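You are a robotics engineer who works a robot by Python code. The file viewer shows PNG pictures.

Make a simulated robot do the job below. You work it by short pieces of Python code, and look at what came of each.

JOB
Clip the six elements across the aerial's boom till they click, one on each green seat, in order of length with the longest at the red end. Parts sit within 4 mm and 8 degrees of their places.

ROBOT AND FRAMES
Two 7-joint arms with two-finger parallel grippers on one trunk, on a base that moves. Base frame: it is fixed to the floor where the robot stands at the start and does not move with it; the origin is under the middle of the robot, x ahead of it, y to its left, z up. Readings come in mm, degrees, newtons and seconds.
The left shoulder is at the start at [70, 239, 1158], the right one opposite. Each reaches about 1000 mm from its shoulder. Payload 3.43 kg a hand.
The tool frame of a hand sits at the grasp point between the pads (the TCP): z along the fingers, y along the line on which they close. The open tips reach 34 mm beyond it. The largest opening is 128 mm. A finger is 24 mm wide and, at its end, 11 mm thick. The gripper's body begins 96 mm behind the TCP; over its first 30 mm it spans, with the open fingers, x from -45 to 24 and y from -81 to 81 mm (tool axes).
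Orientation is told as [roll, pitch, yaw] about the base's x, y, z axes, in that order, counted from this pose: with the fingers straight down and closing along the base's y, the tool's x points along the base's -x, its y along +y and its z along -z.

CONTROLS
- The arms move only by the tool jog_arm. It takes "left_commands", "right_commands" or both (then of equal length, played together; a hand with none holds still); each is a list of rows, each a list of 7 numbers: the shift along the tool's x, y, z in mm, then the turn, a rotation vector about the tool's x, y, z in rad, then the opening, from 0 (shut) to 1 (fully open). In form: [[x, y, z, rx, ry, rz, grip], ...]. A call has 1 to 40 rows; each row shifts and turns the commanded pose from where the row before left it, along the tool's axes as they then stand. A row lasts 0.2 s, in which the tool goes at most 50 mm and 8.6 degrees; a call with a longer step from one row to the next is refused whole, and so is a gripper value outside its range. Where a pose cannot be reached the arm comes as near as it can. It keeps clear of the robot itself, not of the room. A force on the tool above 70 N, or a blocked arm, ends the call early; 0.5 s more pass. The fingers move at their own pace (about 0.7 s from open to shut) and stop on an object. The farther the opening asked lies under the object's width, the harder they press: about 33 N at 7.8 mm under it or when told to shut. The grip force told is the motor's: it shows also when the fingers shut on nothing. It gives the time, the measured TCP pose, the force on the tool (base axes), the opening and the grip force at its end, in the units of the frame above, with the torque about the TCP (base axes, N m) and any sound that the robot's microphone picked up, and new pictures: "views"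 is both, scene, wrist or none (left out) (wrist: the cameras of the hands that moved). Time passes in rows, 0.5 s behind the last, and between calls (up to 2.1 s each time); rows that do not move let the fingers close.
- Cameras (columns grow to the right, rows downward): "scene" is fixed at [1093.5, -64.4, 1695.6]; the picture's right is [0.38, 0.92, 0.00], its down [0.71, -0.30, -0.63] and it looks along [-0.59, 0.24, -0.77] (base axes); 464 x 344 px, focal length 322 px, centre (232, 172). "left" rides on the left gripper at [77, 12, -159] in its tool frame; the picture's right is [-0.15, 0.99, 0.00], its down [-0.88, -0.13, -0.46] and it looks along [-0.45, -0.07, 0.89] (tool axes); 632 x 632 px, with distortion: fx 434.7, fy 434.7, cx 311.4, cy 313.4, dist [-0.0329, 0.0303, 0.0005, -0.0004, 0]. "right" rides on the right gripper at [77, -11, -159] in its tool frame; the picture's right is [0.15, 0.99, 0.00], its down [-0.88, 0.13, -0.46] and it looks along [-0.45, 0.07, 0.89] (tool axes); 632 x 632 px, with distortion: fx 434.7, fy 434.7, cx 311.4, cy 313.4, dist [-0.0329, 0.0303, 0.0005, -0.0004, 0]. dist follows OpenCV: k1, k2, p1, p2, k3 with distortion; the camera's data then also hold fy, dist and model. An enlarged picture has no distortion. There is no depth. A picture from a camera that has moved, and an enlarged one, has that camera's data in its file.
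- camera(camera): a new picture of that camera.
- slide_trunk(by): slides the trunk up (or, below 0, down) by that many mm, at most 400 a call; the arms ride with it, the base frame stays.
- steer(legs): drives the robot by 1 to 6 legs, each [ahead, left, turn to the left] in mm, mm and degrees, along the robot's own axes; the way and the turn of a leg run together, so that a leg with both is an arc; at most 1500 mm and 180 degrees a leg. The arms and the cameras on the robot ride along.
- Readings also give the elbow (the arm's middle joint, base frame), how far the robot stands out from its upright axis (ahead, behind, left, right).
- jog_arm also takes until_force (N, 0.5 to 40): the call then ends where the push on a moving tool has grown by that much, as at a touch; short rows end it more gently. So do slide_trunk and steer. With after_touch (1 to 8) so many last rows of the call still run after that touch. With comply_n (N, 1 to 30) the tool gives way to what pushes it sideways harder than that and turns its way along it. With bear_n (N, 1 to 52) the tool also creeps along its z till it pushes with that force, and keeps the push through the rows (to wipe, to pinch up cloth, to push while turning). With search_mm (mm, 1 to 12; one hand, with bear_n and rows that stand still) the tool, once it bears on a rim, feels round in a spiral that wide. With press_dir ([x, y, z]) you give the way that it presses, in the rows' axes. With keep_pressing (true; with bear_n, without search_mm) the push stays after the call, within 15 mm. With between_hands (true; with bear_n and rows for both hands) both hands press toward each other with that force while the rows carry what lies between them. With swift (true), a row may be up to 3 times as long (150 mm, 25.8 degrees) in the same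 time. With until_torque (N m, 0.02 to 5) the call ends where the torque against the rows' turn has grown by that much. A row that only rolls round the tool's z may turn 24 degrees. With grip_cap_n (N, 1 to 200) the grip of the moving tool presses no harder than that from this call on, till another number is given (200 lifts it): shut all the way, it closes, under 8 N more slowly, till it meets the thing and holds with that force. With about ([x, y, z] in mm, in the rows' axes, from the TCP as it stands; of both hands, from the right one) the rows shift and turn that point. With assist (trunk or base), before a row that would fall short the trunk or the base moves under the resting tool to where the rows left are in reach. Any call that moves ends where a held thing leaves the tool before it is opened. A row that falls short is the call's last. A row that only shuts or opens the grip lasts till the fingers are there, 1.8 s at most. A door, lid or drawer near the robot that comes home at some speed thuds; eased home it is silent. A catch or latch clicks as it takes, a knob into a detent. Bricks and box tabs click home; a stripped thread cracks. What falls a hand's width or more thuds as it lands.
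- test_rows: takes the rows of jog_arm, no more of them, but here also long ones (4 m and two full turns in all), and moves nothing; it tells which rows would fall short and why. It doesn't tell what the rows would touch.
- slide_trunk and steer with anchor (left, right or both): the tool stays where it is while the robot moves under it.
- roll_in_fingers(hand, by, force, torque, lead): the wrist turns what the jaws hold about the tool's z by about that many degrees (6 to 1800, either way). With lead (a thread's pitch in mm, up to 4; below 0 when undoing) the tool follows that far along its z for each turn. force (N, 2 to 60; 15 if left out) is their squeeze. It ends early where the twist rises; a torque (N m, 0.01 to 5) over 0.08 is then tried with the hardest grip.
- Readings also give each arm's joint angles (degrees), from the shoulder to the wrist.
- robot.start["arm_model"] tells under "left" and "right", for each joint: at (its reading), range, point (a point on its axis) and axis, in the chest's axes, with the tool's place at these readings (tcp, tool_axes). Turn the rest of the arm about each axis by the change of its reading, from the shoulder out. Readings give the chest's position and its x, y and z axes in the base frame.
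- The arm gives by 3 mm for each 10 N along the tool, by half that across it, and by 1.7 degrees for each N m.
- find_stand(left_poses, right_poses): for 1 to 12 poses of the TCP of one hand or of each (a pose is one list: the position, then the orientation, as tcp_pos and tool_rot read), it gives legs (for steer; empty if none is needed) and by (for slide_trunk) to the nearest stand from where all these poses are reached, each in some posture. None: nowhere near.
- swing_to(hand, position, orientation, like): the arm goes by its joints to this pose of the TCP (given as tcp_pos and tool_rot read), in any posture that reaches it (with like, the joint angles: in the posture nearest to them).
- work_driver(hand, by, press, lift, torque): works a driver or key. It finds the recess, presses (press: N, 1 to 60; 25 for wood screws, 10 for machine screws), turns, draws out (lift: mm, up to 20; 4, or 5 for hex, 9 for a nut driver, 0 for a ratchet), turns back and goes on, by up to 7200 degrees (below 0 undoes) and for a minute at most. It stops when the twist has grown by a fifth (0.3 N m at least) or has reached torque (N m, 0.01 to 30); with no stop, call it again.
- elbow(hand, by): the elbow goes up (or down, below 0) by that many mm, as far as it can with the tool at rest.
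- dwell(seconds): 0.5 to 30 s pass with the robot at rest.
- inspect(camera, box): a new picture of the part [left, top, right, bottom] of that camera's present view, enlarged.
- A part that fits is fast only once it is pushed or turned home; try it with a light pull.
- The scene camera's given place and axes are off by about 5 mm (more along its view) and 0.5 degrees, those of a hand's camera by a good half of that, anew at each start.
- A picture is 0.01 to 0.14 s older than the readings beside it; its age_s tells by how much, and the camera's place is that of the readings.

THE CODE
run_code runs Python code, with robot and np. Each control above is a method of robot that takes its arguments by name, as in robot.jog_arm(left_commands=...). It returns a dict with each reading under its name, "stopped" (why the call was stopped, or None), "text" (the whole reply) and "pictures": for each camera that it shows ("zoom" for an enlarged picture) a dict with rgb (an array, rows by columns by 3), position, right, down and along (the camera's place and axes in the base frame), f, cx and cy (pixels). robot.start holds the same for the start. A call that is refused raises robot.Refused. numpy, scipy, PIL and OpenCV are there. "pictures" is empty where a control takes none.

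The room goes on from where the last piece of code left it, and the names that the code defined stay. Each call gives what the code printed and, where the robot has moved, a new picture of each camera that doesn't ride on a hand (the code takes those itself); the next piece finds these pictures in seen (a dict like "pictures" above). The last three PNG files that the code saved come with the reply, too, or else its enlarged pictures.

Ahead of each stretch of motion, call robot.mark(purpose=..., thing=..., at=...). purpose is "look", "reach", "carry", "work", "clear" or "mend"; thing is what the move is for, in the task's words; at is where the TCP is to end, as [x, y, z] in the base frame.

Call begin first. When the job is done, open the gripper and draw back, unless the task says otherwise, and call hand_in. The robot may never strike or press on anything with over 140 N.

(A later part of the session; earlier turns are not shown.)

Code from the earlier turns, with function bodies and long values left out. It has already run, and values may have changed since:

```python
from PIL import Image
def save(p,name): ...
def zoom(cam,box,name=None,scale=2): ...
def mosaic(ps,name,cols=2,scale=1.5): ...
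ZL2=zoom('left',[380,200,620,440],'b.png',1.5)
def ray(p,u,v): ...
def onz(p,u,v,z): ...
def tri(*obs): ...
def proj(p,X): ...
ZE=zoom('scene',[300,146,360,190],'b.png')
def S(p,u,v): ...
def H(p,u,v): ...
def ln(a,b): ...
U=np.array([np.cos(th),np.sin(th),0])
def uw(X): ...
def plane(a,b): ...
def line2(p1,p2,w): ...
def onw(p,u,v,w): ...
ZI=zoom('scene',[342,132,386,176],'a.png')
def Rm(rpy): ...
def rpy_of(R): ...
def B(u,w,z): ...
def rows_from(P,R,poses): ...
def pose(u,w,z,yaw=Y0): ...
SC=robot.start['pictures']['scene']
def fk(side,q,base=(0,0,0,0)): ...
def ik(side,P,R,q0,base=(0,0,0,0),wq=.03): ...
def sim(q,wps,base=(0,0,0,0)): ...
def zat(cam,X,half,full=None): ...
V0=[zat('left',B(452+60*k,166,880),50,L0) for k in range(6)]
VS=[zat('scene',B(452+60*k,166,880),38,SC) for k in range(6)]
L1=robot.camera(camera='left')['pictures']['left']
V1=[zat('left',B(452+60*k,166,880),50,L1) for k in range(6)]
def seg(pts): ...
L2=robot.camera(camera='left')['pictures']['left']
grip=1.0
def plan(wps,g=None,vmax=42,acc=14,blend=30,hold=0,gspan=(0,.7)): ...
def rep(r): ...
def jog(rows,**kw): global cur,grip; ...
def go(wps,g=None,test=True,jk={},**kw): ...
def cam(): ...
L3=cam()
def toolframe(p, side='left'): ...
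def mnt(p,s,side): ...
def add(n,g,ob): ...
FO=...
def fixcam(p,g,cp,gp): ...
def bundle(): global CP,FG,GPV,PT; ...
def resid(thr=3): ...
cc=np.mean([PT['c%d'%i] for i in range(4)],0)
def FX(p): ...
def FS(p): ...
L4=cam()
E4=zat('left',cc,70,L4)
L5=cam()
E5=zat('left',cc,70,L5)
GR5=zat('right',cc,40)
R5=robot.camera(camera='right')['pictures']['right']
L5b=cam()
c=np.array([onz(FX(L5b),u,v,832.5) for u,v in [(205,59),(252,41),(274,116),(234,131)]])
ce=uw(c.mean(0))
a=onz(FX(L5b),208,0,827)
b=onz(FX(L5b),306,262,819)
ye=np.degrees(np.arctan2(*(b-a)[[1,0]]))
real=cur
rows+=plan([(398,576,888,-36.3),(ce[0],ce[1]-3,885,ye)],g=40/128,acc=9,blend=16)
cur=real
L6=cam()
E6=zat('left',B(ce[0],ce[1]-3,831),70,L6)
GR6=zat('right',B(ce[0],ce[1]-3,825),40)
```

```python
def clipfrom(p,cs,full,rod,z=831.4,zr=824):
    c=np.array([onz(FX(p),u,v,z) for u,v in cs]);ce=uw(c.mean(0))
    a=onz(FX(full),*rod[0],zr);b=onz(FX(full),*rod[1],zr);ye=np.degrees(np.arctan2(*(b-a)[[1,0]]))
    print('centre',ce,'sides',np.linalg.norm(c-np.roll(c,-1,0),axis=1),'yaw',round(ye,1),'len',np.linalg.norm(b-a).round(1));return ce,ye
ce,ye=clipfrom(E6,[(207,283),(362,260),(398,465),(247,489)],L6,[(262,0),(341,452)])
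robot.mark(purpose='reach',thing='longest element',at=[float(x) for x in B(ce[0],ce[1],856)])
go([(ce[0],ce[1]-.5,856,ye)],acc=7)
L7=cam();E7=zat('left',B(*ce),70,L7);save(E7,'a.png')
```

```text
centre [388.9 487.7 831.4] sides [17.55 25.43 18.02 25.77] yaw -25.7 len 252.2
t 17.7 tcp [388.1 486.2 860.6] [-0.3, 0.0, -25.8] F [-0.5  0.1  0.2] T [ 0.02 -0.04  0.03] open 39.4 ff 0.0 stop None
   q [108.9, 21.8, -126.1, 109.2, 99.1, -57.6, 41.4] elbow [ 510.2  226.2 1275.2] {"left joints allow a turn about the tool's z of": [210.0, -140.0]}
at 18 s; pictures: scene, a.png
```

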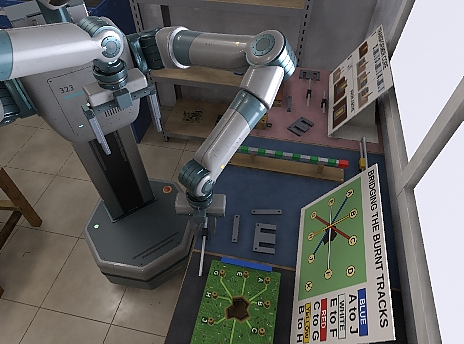

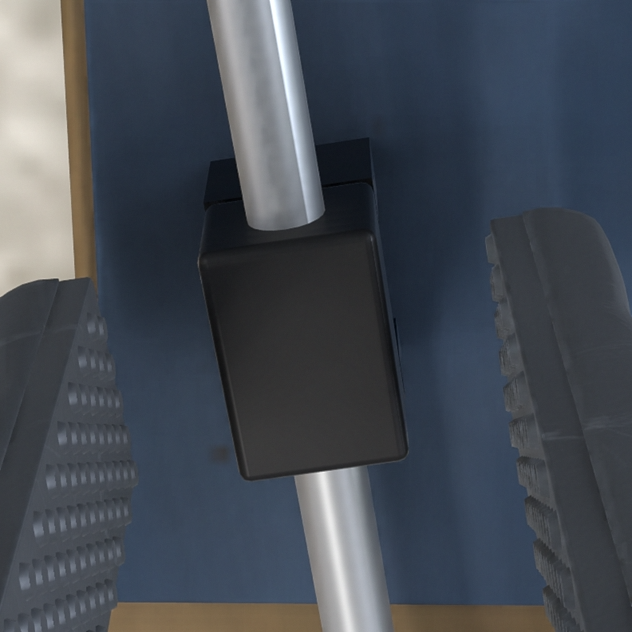

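```python
for p in (L6,E6,L7,E7,cam()):
    P,R=toolframe(p);print(uw(P),rpy_of(R))
print(cur['text'])
clipfrom(E7,[(198,260),(374,232),(410,459),(242,482)],L6,[(262,0),(341,452)])
```

```text
[388.7 485.6 885.6] [ -0.17  -0.11 -26.27]
[388.7 485.6 885.6] [ -0.17  -0.11 -26.27]
[389.3 487.9 858.1] [ -0.33   0.12 -25.68]
[389.3 487.9 858.1] [ -0.33   0.12 -25.68]
[389.3 487.9 858.1] [ -0.33   0.12 -25.68]
clock: 17.7
left_tcp_pos: [620.6, 42.8, 860.6]
left_tool_rot: [-0.3, 0.0, -25.8]
left_force: [-0.2, -0.5, 0.2]
left_wrist_torque: [-0.02, 0.04, 0.03]
left_opening: 39.4
left_finger_force: 0.0
left_joint angles: [108.9, 21.8, -126.1, 109.2, 99.1, -57.6, 41.4]
left_elbow: [476.2, 291.1, 1275.2]
right_tcp_pos: [451.8, -69.1, 1142.2]
right_tool_rot: [-0.1, 0.1, 11.9]
right_force: [0.5, -0.5, -1.0]
right_wrist_torque: [-0.01, -0.01, 0.0]
right_opening: 128.2
right_finger_force: 0.1
right_joint angles: [131.1, 13.7, -93.5, 119.8, -51.5, 77.3, -79.7]
right_elbow: [548.5, -388.6, 1436.0]
left joints allow a turn about the tool's z of: [210.0, -140.0]
trunk travel left (down, up): [-638.0, 302.0]
robot x, y, heading: [104.1, -165.1, 12.0]
stands out: [610.0, 299.0, 454.0, 376.0]
chest position: [106.8, -164.8, 1158.2]
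chest axes: [[0.9784, 0.2068, -0.004], [-0.2068, 0.9784, -0.0004], [0.0038, 0.0012, 1.0]]
centre [389.3 487.1 831.4] sides [17.63 25.24 17.73 25.  ] yaw -25.7 len 252.2
at 18 s; pictures: none, as the robot has not moved
```

```python
def sync():
    global cur
    p=cam();P,R=toolframe(p);cur=dict(cur);cur['left_tcp_pos']=list(P);cur['left_tool_rot']=list(rpy_of(R));print('   settled',uw(P),rpy_of(R).round(1));return p
jog([[0,0,2,0,0,0,grip],[0,0,0,0,0,0,grip],[0,0,0,0,0,0,0]])
L8=sync();E8=zoom('left',[240,215,380,355],'a.png',1.5)
G8=zoom('scene',[180,205,240,255],'c.png')
```

```text
t 19.0 tcp [388.  487.1 855.8] [0.1, 0.0, -25.8] F [ 0.7 -0.5 -0.7] T [0.02 0.03 0.06] open 16.8 ff 32.5 stop None
   q [108.7, 21.4, -126.3, 109.2, 98.5, -57.6, 42.0] elbow [ 510.   228.4 1271.9] {'left_mean force': [0.34, 0.01, 0.03], 'right_mean force': [0.13, 0.06, 0.11], "left joints allow a turn about the tool's z of": [210.0, -140.0]}
   settled [388.2 487.7 855. ] [  0.1   0.1 -25.8]
at 19 s; pictures: scene, a.png, c.png
```

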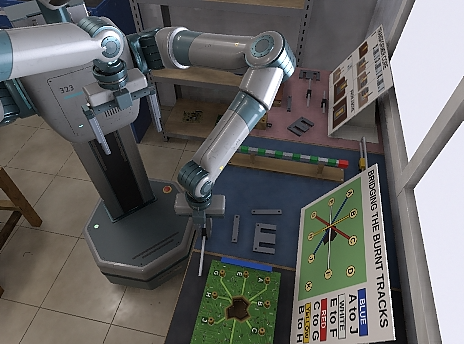

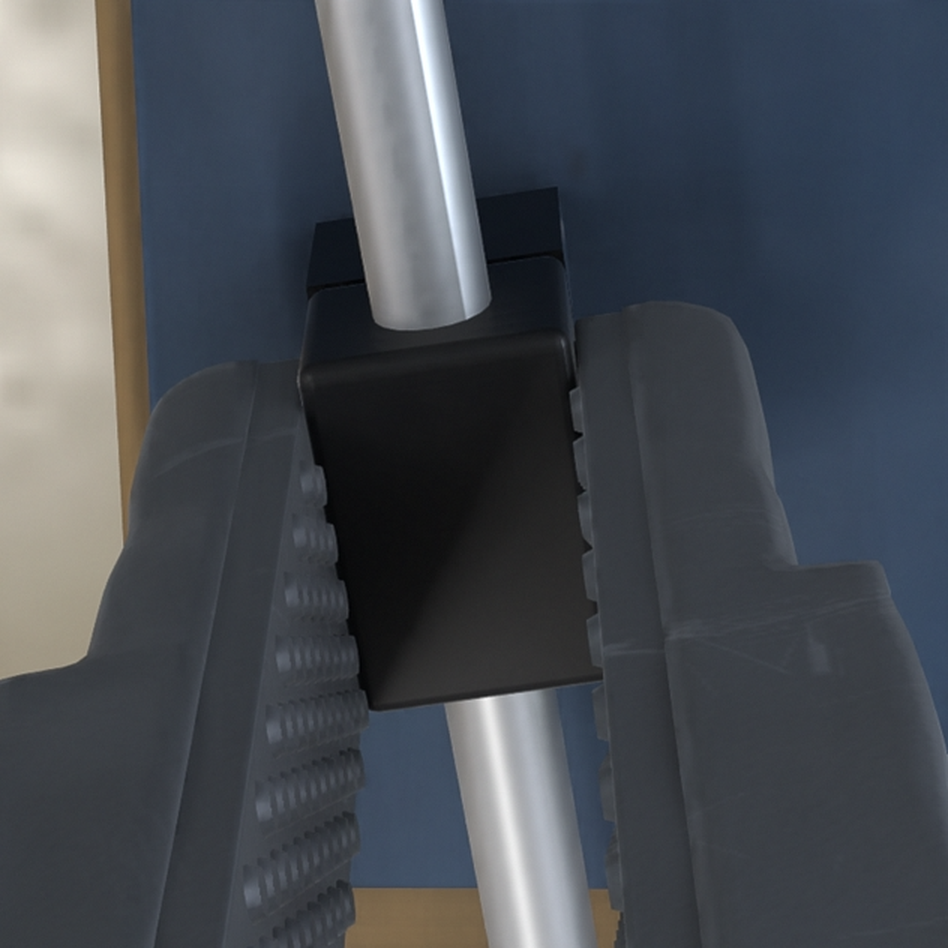

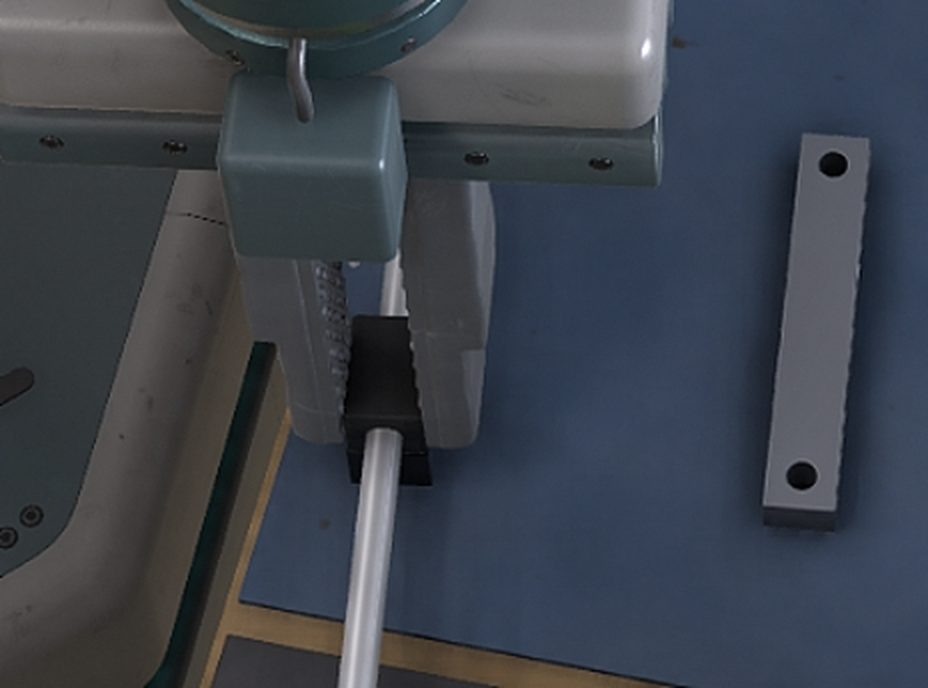

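```python
mosaic(V0,'a.png',3,.75);mosaic(V1,'b.png',3,.75);mosaic(VS,'c.png',3,1)
```

```text
at 19 s; pictures: a.png, b.png, c.png
```

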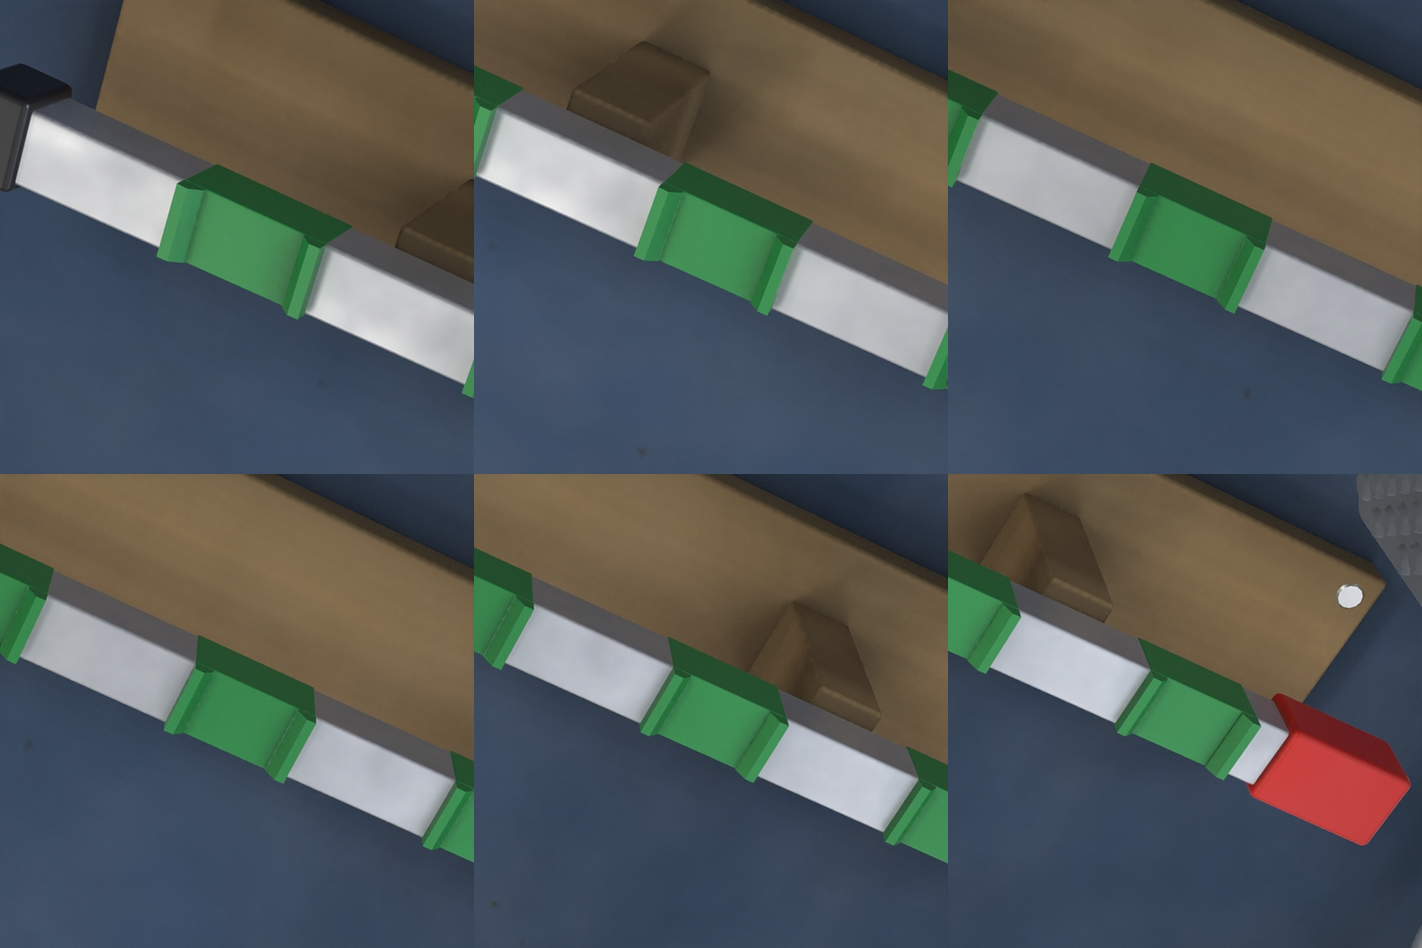

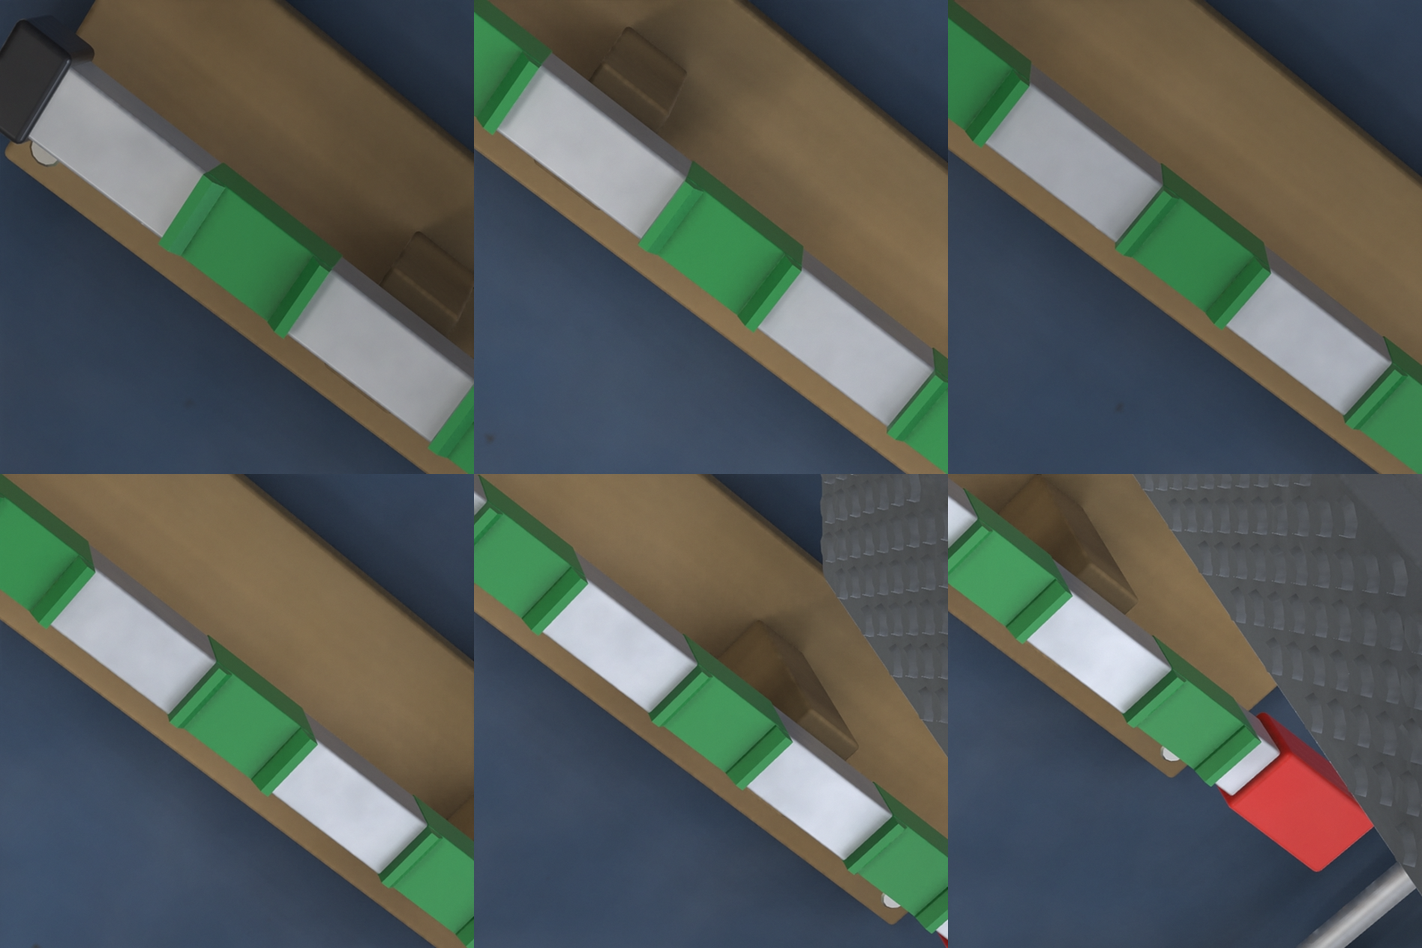

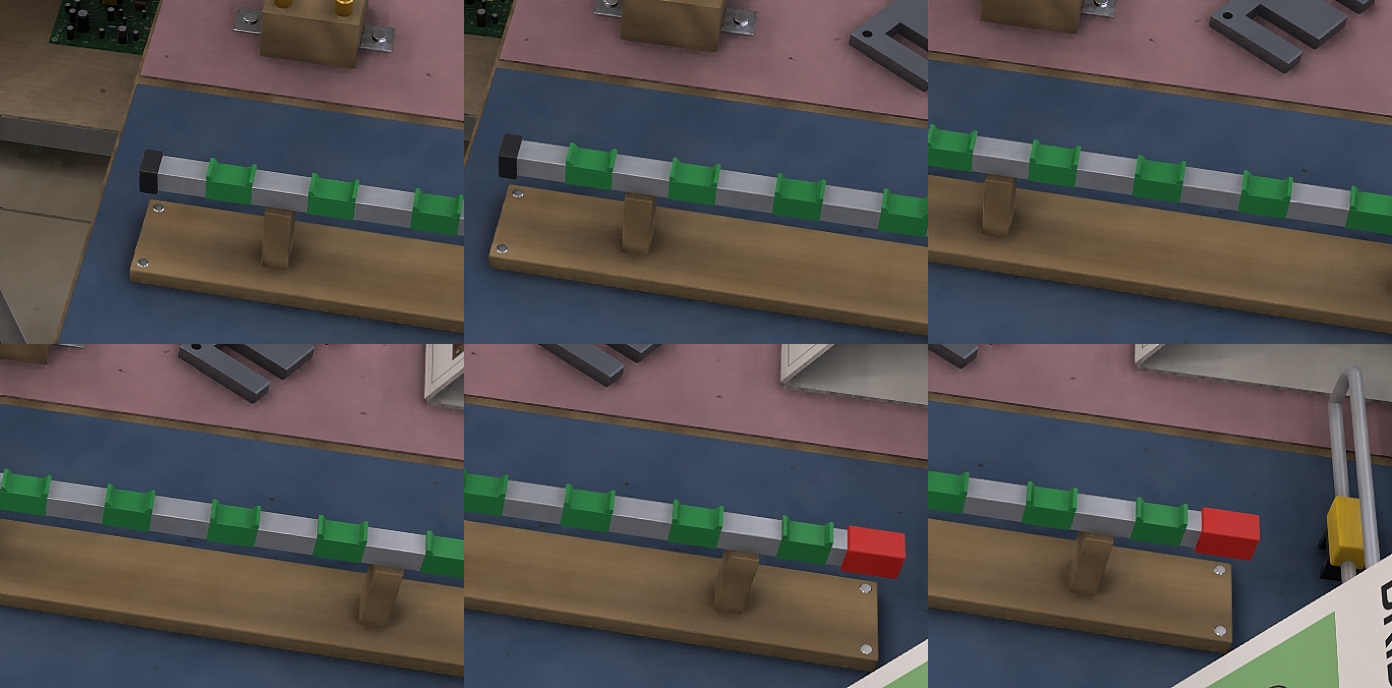

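```python
def M(ps,u,v,cols=3,sc=.75):
    h,w=ps[0]['rgb'].shape[:2];cw,ch=int(w*sc),int(h*sc);k=int(u//cw)+cols*int(v//ch)
    return ps[k],(u%cw+.5)/sc-.5,(v%ch+.5)/sc-.5
sv=[[(179,183),(158,256),(325,249),(298,319)],[(662,186),(635,256),(798,250),(766,315)],[(1141,191),(1109,256),(1268,250),(1233,313)],[(196,667),(164,729),(317,723),(282,783)],[(674,672),(641,732),(788,724),(752,782)],[(1152,675),(1117,731),(1260,726),(1223,780)]]
for s in sv:
    c=[]
    for u,v in s:
        p,a,b=M(V0,u,v);c.append(onz(FX(p),a,b,879.5))
    print(uw(np.mean(c,0)),[uw(x)[:2] for x in c])
for (u,v),so in zip(sv[5],[(438,188),(435,246),(566,207),(563,266)]):
    p,a,b=M(V0,u,v);s=S(ZE,*so);X=tri((FX(p),a,b),(FS(ZE),s[1],s[2]));print(uw(X[0]),X[1])
def intool(p,cs,z,sc=1.5):
    q=FX(p);P,R=q['tool'];out=[]
    for u,v in cs:
        o,d=ray(q,(u+.5)/sc-.5,(v+.5)/sc-.5);o=R.T@(o-P);d=R.T@d;out.append(o+d*(z-o[2])/d[2])
    return np.array(out)
c=intool(E8,[(298,375),(569,334),(617,679),(369,713)],24.3);print(c,c.mean(0))
print(intool(E8,[(316,224),(558,186)],53.8))
print('sign2',uw(onz(FX(L1),309,378,801)),uw(onz(FX(L1),412,444,801)))
```

```text
[452.4 161.3 879.5] [array([438.7, 153.7]), array([438.6, 168.9]), array([466.6, 153.7]), array([465.7, 169. ])]
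[512.5 161.5 879.5] [array([499.1, 153.6]), array([498.7, 169.1]), array([526.7, 154.1]), array([525.6, 169.3])]
[572.5 161.6 879.5] [array([559.3, 153.7]), array([558.6, 169.1]), array([586.6, 154. ]), array([585.6, 169.4])]
[632.3 161.8 879.5] [array([618.7, 154.1]), array([618.6, 169.3]), array([646.1, 154.3]), array([645.7, 169.6])]
[692.1 162.  879.5] [array([678.3, 154.3]), array([678.8, 169.6]), array([705.6, 154.4]), array([705.6, 169.7])]
[752.  162.2 879.5] [array([738.1, 154.4]), array([738.5, 169.5]), array([765.7, 154.8]), array([765.8, 169.9])]
[738.7 154.6 878.7] [0.3, 0.3]
[739.2 170.4 877.3] [0.3, 0.3]
[766.2 155.  878.9] [0.3, 0.3]
[766.6 170.8 877.4] [0.3, 0.3]
[[ 12.79  -8.97  24.3 ]
 [ 12.94   8.91  24.3 ]
 [-12.43   8.74  24.3 ]
 [-12.47  -8.54  24.3 ]] [ 0.21  0.04 24.3 ]
[[13.38 -9.14 53.8 ]
 [13.57  9.01 53.8 ]]
sign2 [674.6 330.9 801. ] [858.9 329.9 801. ]
at 19 s; pictures: none, as the robot has not moved
```

```python
YS=-34.85
def seat(k): return 452.4+60*k,161.3+.2*k
su,sw=seat(5)
robot.mark(purpose='carry',thing='longest element',at=[float(x) for x in B(su,sw,914)])
go([(388,487,950,-26),(610,185,990,YS),(su,sw,985,YS),(su,sw,940,YS)],blend=[50,90,35],hold=1)
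L9=sync();save(L9,'l.png');E9=zoom('left',[220,175,400,355],'a.png',1.5)
G9=zat('scene',B(su,sw,890),30,SC);Image.fromarray(G9['rgb']).resize((928,688),Image.LANCZOS).save('c.png')
```

```text
t 23.7 tcp [752.9 162.2 937.7] [0.0, -0.1, -34.9] F [ 0.4 -0.1  0.1] T [0.01 0.   0.02] open 16.8 ff 33.3 stop None
   q [114.4, 66.6, -122.8, 82.6, 100.7, -81.0, -34.3] elbow [ 533.6  -99.3 1222.9] {"left joints allow a turn about the tool's z of": [130.0, -210.0]}
   settled [754.1 162.5 938.9] [ -0.   -0.1 -34.8]
at 24 s; pictures: scene, l.png, a.png, c.png
```

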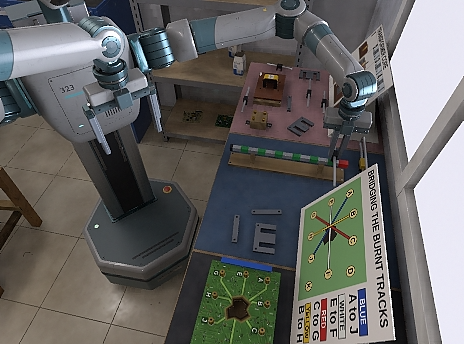

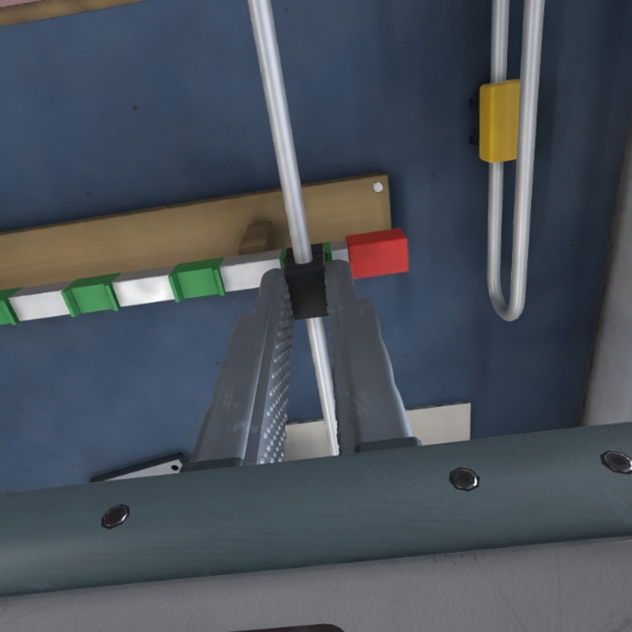

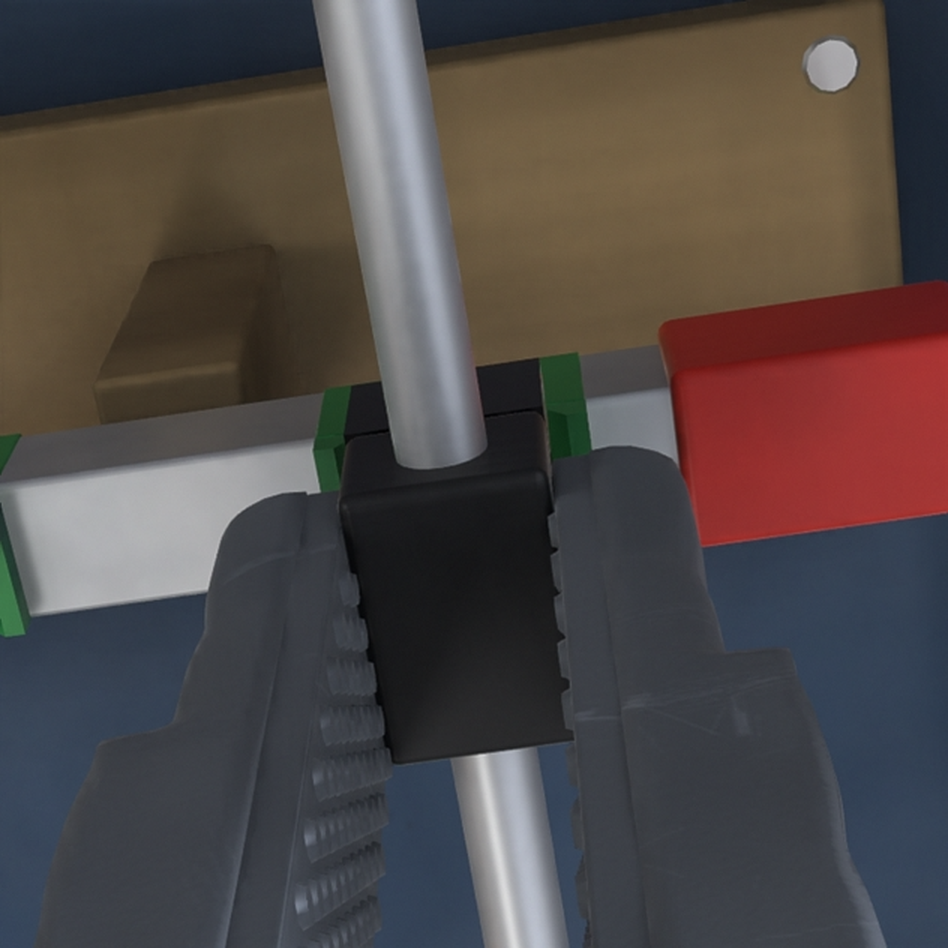

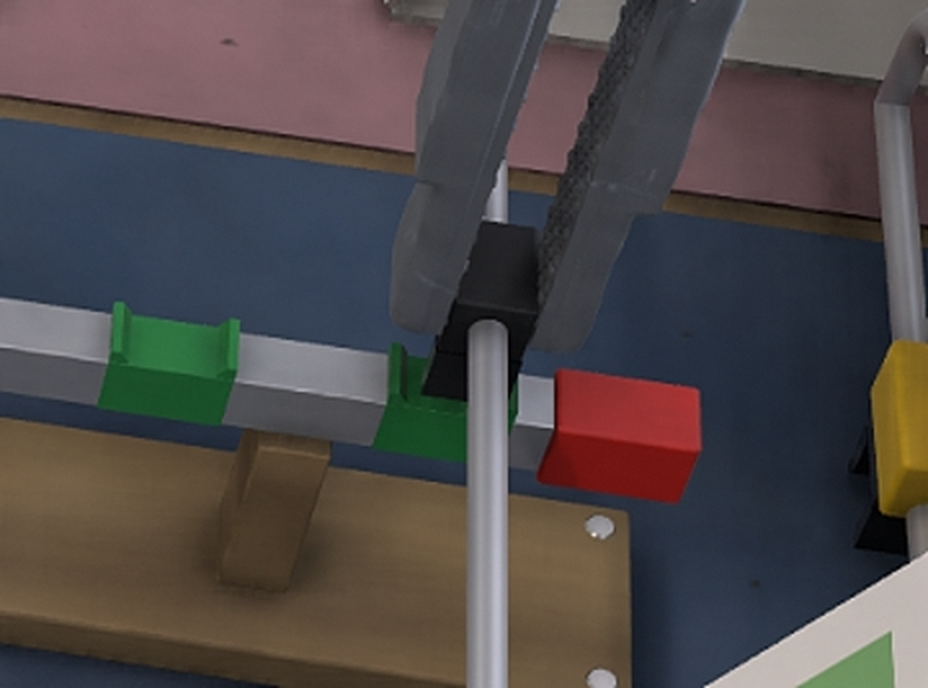

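```python
def Hz(p,u,v,z): q=H(p,u,v);return uw(onz(FX(p),q[1],q[2],z))
def Sz(p,u,v,z): q=S(p,u,v);return uw(onz(FS(p),q[1],q[2],z))
def T2(h,s):
    X=tri((FX(h[0]),h[1],h[2]),(FS(s[0]),s[1],s[2]));return uw(X[0]),X[1]
print(Hz(E9,314,450,879.3),Hz(E9,586,399,879.3),'boom edges',Hz(E9,150,462,875),Hz(E9,150,604,875))
print('screw',T2(H(E9,832,65),S(G9,599,526)),'red',T2(H(E9,675,375),S(G9,557,370)),'ridge',T2(H(E9,314,450),S(G9,390,344)))
print('clip',T2(H(E9,340,503),S(G9,482,221)),T2(H(E9,393,765),S(G9,457,301)),'foot',Sz(G9,422,393,885))
c=intool(E9,[(340,503),(549,472),(586,740),(393,765)],24.3);print(c.mean(0))
F9=zoom('left',[440,60,560,180],'a.png',1.5);F9b=zoom('left',[440,230,560,350],'b.png',1.5)
```

```text
[739.5 157.  879.3] [767.  155.8 879.3] boom edges [722.2 157.2 875. ] [718.8 172.6 875. ]
screw (array([800.8, 140.9, 814.2]), [0.7, 0.7]) red (array([775.3, 155. , 878.2]), [0.6, 0.6]) ridge (array([739. , 156.5, 880.2]), [0.6, 0.6])
clip (array([747.7, 149.8, 915.7]), [2.2, 2.2]) (array([745.2, 174.6, 915.1]), [0.4, 0.4]) foot [744.4 174.  885. ]
[ 0.18  0.16 24.3 ]
at 24 s; pictures: a.png, b.png
```

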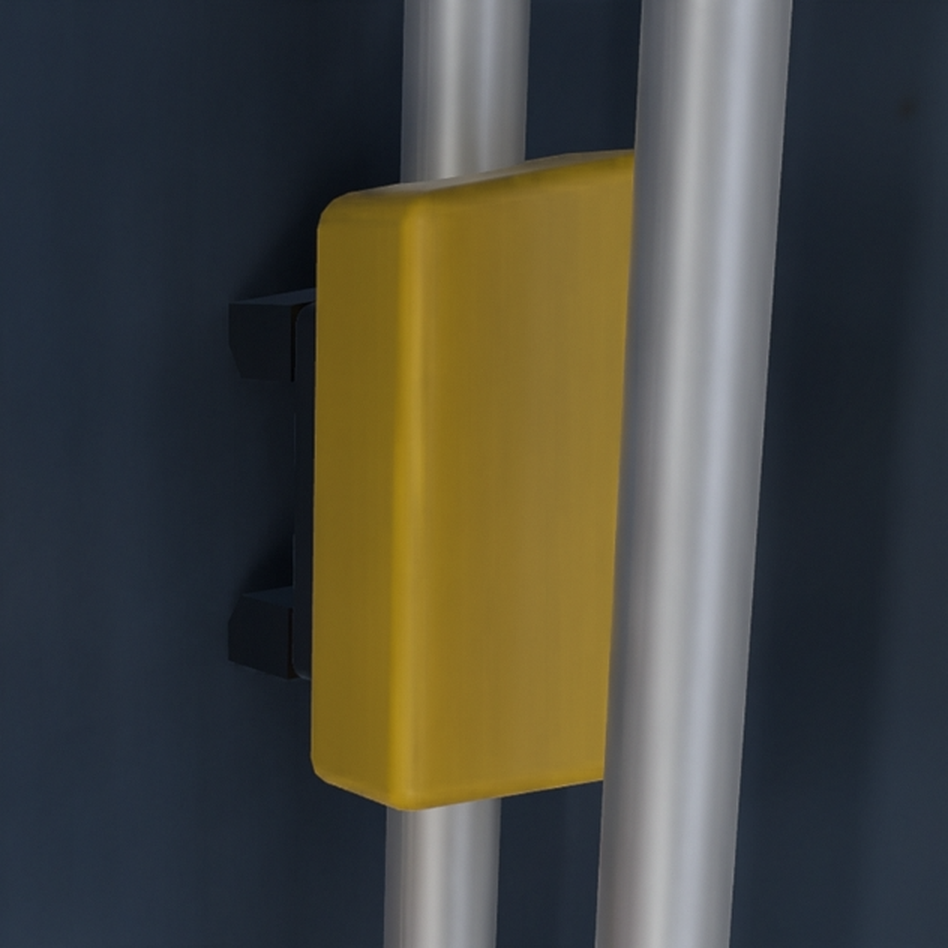

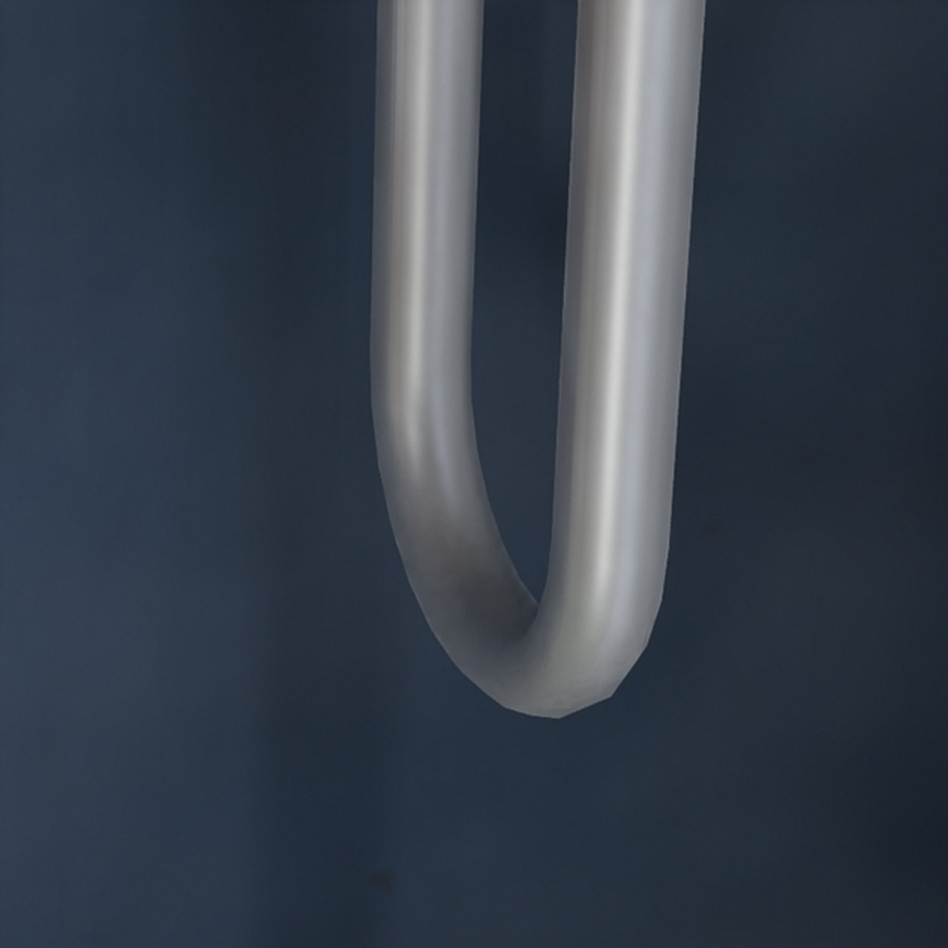

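```python
robot.mark(purpose='work',thing='longest element',at=[float(x) for x in B(su,sw,914)])
rows=[[-1.2,-.9,3,0,0,0,0],[0,0,4,0,0,0,0]]+[[0,0,2.5,0,0,0,0]]*11
r=jog(rows,until_force=28);print(r['text'])
L10=sync();E10=zoom('left',[220,175,400,355],'a.png',1.5)
G10=zat('scene',B(su,sw,890),30,SC);Image.fromarray(G10['rgb']).resize((928,688),Image.LANCZOS).save('c.png')
```

```text
t 26.7 tcp [750.2 164.  916.5] [0.2, -0.1, -34.8] F [ 0.5 -0.3 23.9] T [ 0.15 -0.06  0.01] open 16.8 ff 32.9 stop None
   q [111.3, 66.4, -122.3, 82.3, 100.0, -78.4, -34.2] elbow [ 533.2  -93.8 1213.9] {"left joints allow a turn about the tool's z of": [130.0, -210.0], 'heard': 'snap'}
clock: 26.7
left_tcp_pos: [561.5, 523.9, 916.5]
left_tool_rot: [0.2, -0.1, -34.8]
left_force: [0.0, 0.6, 23.9]
left_wrist_torque: [0.04, 0.16, 0.01]
left_opening: 16.8
left_finger_force: 32.9
left_joint angles: [111.3, 66.4, -122.3, 82.3, 100.0, -78.4, -34.2]
left_elbow: [226.0, 492.0, 1213.9]
right_tcp_pos: [449.9, -70.6, 1143.7]
right_tool_rot: [0.0, 0.0, 11.9]
right_force: [0.4, 0.7, -0.6]
right_wrist_torque: [0.01, -0.01, -0.02]
right_opening: 128.2
right_finger_force: 0.0
right_joint angles: [130.9, 13.8, -93.6, 119.7, -51.6, 77.3, -79.9]
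right_elbow: [549.2, -387.0, 1433.9]
left joints allow a turn about the tool's z of: [130.0, -210.0]
trunk travel left (down, up): [-638.0, 302.0]
robot x, y, heading: [104.0, -165.0, 12.1]
stands out: [656.0, 299.0, 696.0, 377.0]
chest position: [104.6, -165.1, 1157.6]
chest axes: [[0.9783, 0.2071, -0.0015], [-0.2071, 0.9783, -0.0001], [0.0015, 0.0004, 1.0]]
heard: snap
   settled [751.4 163.5 916.7] [  0.2  -0.1 -34.8]
at 27 s; pictures: scene, a.png, c.png
```

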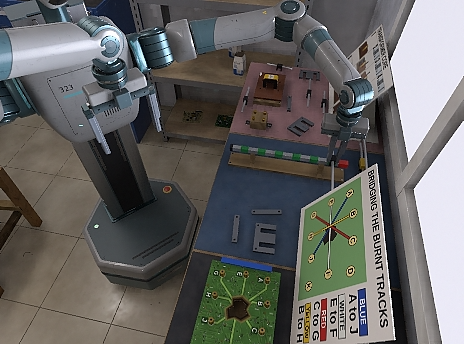

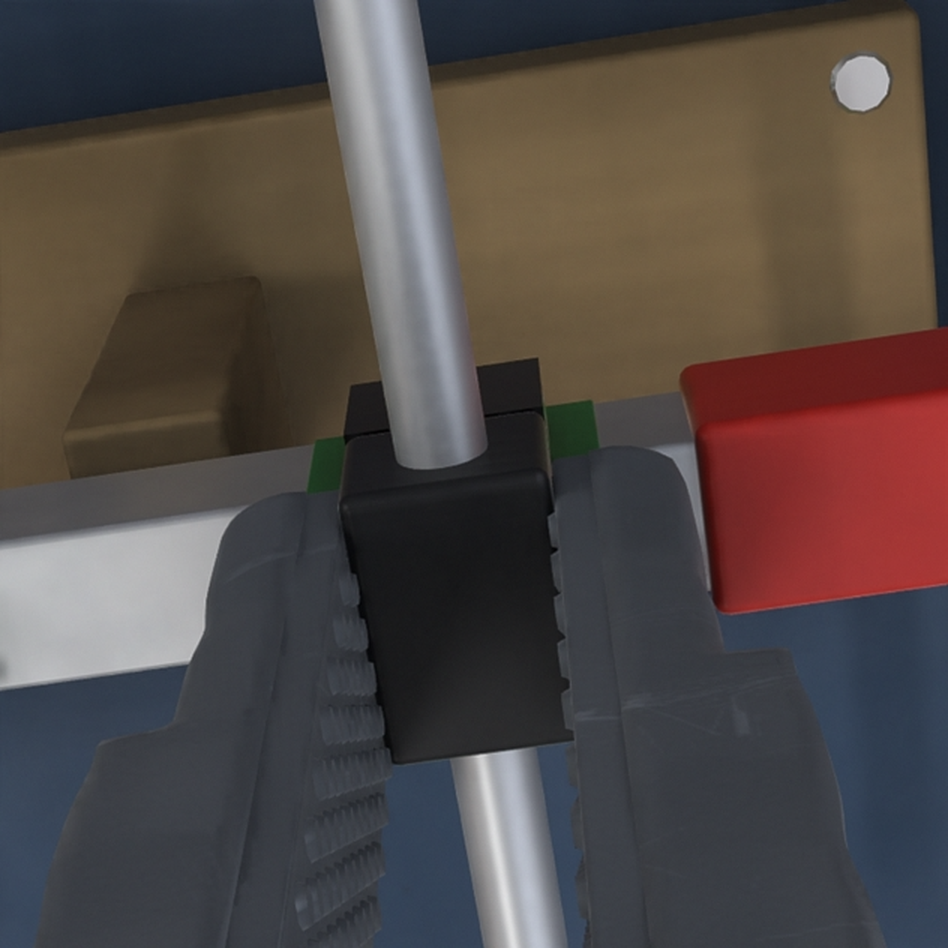

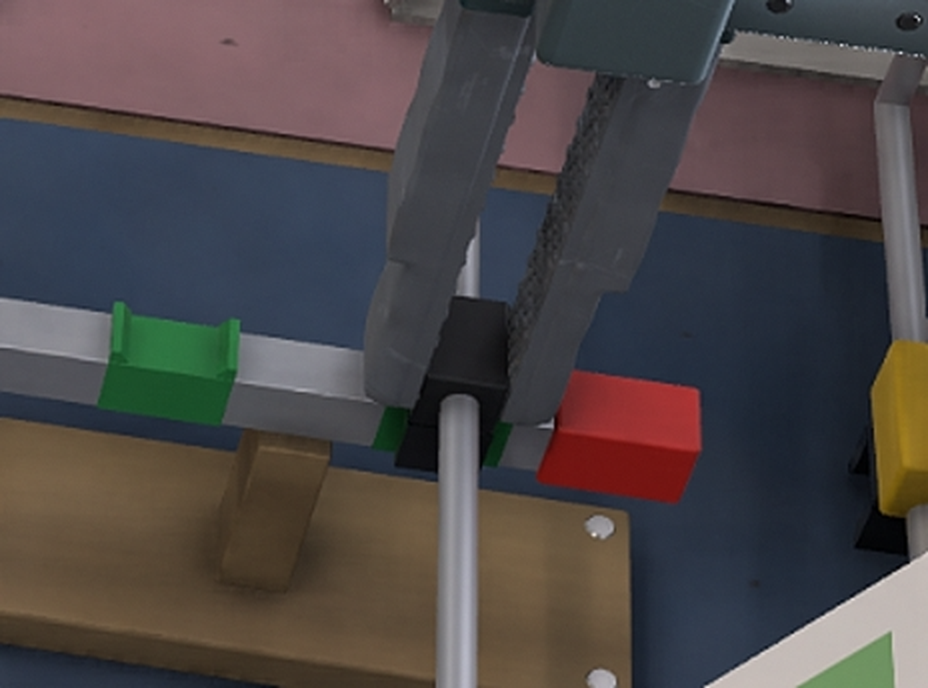

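```python
Z0=[0,0,0,0,0,0,0]
r=jog([[0,0,-2.5,0,0,0,0]]*2+[Z0]*2)
Fz=r['left_mean force'][2]
if Fz>-3:
    k=5/max(24-Fz,5);d=min((Fz+5)*k,12);print(k,d)
    r=jog([[0,0,-d/3,0,0,0,0]]*3+[Z0]*2)
L11=sync()
G11=zat('scene',B(su,sw,890),30,SC);Image.fromarray(G11['rgb']).resize((928,688),Image.LANCZOS).save('c.png')
```

```text
t 27.5 tcp [750.3 164.1 916.5] [0.1, 0.0, -34.8] F [-1.3 -1.9 13.7] T [0.13 0.02 0.02] open 16.8 ff 33.1 stop None
   q [111.3, 66.5, -122.2, 82.4, 99.9, -78.6, -34.1] elbow [ 538.6  -92.4 1213.5] {'left_mean force': [-2.14, -0.4, 14.53], 'right_mean force': [-0.17, -0.01, -0.05], "left joints allow a turn about the tool's z of": [130.0, -210.0]}
0.5279831045406547 10.311510031678987
t 28.6 tcp [750.2 164.  916.5] [0.1, -0.1, -34.8] F [ 1.6  4.7 -7.5] T [-0.09  0.15  0.  ] open 16.8 ff 33.4 stop None
   q [111.7, 67.0, -121.9, 83.3, 99.5, -78.9, -33.5] elbow [ 535.6  -97.5 1213.9] {'left_mean force': [3.26, -1.39, -6.22], 'right_mean force': [0.14, 0.04, 0.33], "left joints allow a turn about the tool's z of": [130.0, -210.0]}
   settled [751.4 163.5 916.7] [  0.1  -0.1 -34.7]
at 29 s; pictures: scene, c.png
```

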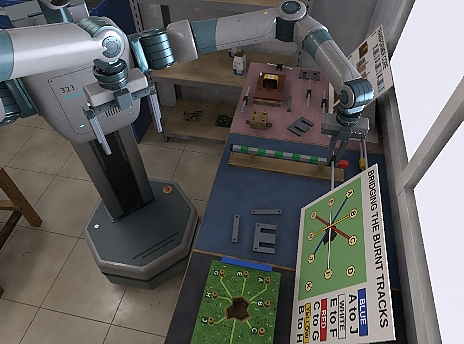

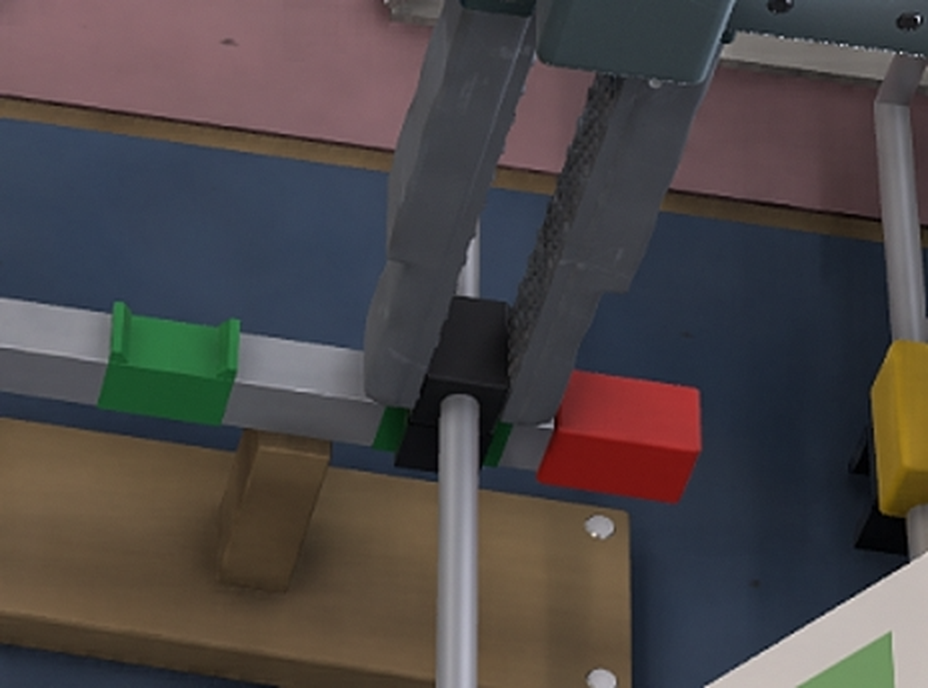

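```python
def HH(p,u,v): q=H(p,u,v);return (FX(p),q[1],q[2])
def SS(p,u,v): q=S(p,u,v);return (FS(p),q[1],q[2])
print('lower',line2(plane(SS(ZI,413,180),SS(ZI,429,400)),plane(HH(F9,466,60),HH(F9b,421,340)),112))
print('upper',line2(plane(SS(ZI,468,130),SS(ZI,508,560)),plane(HH(F9,717,0),HH(F9b,612,500)),112))
print('box',T2(H(F9,412,207),S(ZI,414,405)),T2(H(F9,400,803),S(ZI,425,537)),T2(H(F9,312,772),S(ZI,400,580)))
print('foot',T2(H(F9,228,660),S(ZI,374,611)),Hz(F9,229,304,802),Hz(F9,228,660,802))
print('end',Hz(F9b,555,717,853),uw(onz(*HH(ZL2,822,115),853)))
print('wall foot',uw(onz(FX(L9),631,140,801)),uw(onz(FX(L9),583,420,801)))
G=zoom('scene',[300,40,464,220],'c.png')
```

```text
lower (array([850.1, 112. , 879.3]), array([-4.8, 98.8, 14.9]))
upper (array([863.8, 112. , 878.7]), array([ 2.1, 99.9, -2.7]))
box (array([861.5,  92.9, 838.5]), [0.7, 0.7]) (array([862.6, 131.6, 836.9]), [0.7, 0.7]) (array([861.7, 131.2, 821.3]), [0.7, 0.7])
foot (array([861.6, 124.8, 802.6]), [0.5, 0.5]) [862.1  98.9 802. ] [862.3 124.9 802. ]
end [872.8 227.9 853. ] [856.6  -7.1 853. ]
wall foot [964.5 138.4 801. ] [963.9 368.7 801. ]
at 29 s; pictures: c.png
```

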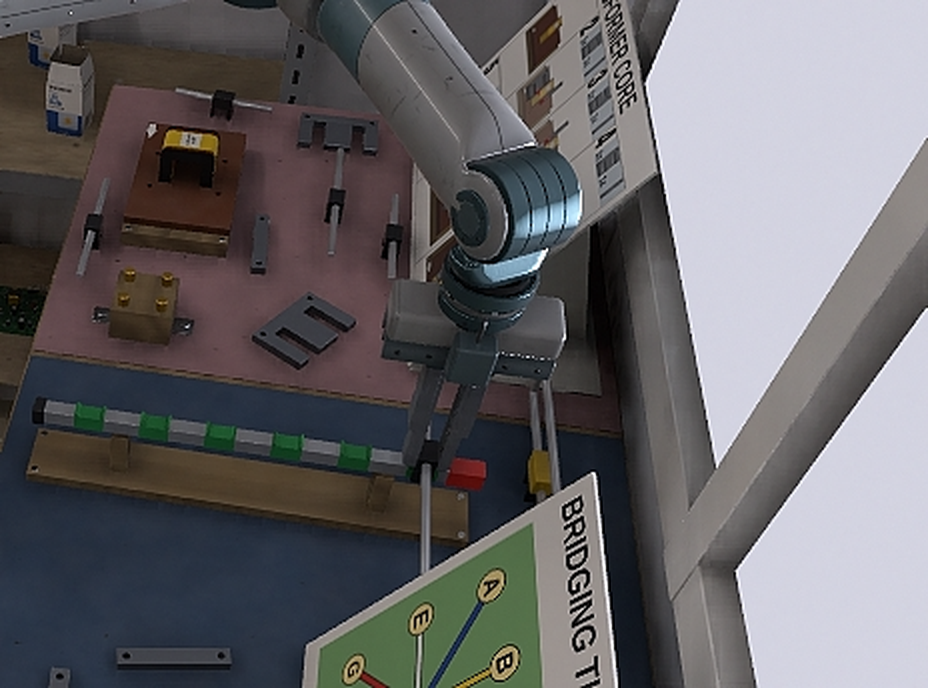

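```python
Gw=zoom('scene',[370,120,450,200],'a.png');Gw2=zoom('scene',[350,0,450,75],'b.png')
Lw=zoom('left',[472,280,632,440],'c.png',1.5)
for n,(u,v) in dict(bench=(622,432),low=(632,432),up=(652,432),back=(678,432)).items():
    o,d=ray(*SS(G,u,v));s=(d@U)/-d[2];print(n,uw(o),s,[(uf,round(o[2]-(uf-o@U)/s)) for uf in (930,945,964,980)])
```

```text
bench [ 568.8  936.4 1695.5] 0.43720349112088247 [(930, 869), (945, 835), (964, 792), (980, 755)]
low [ 568.8  936.4 1695.5] 0.4479897748113077 [(930, 889), (945, 856), (964, 813), (980, 778)]
up [ 568.8  936.4 1695.5] 0.4695593048025361 [(930, 926), (945, 894), (964, 854), (980, 820)]
back [ 568.8  936.4 1695.5] 0.4975936408522365 [(930, 970), (945, 939), (964, 901), (980, 869)]
at 29 s; pictures: a.png, b.png, c.png
```

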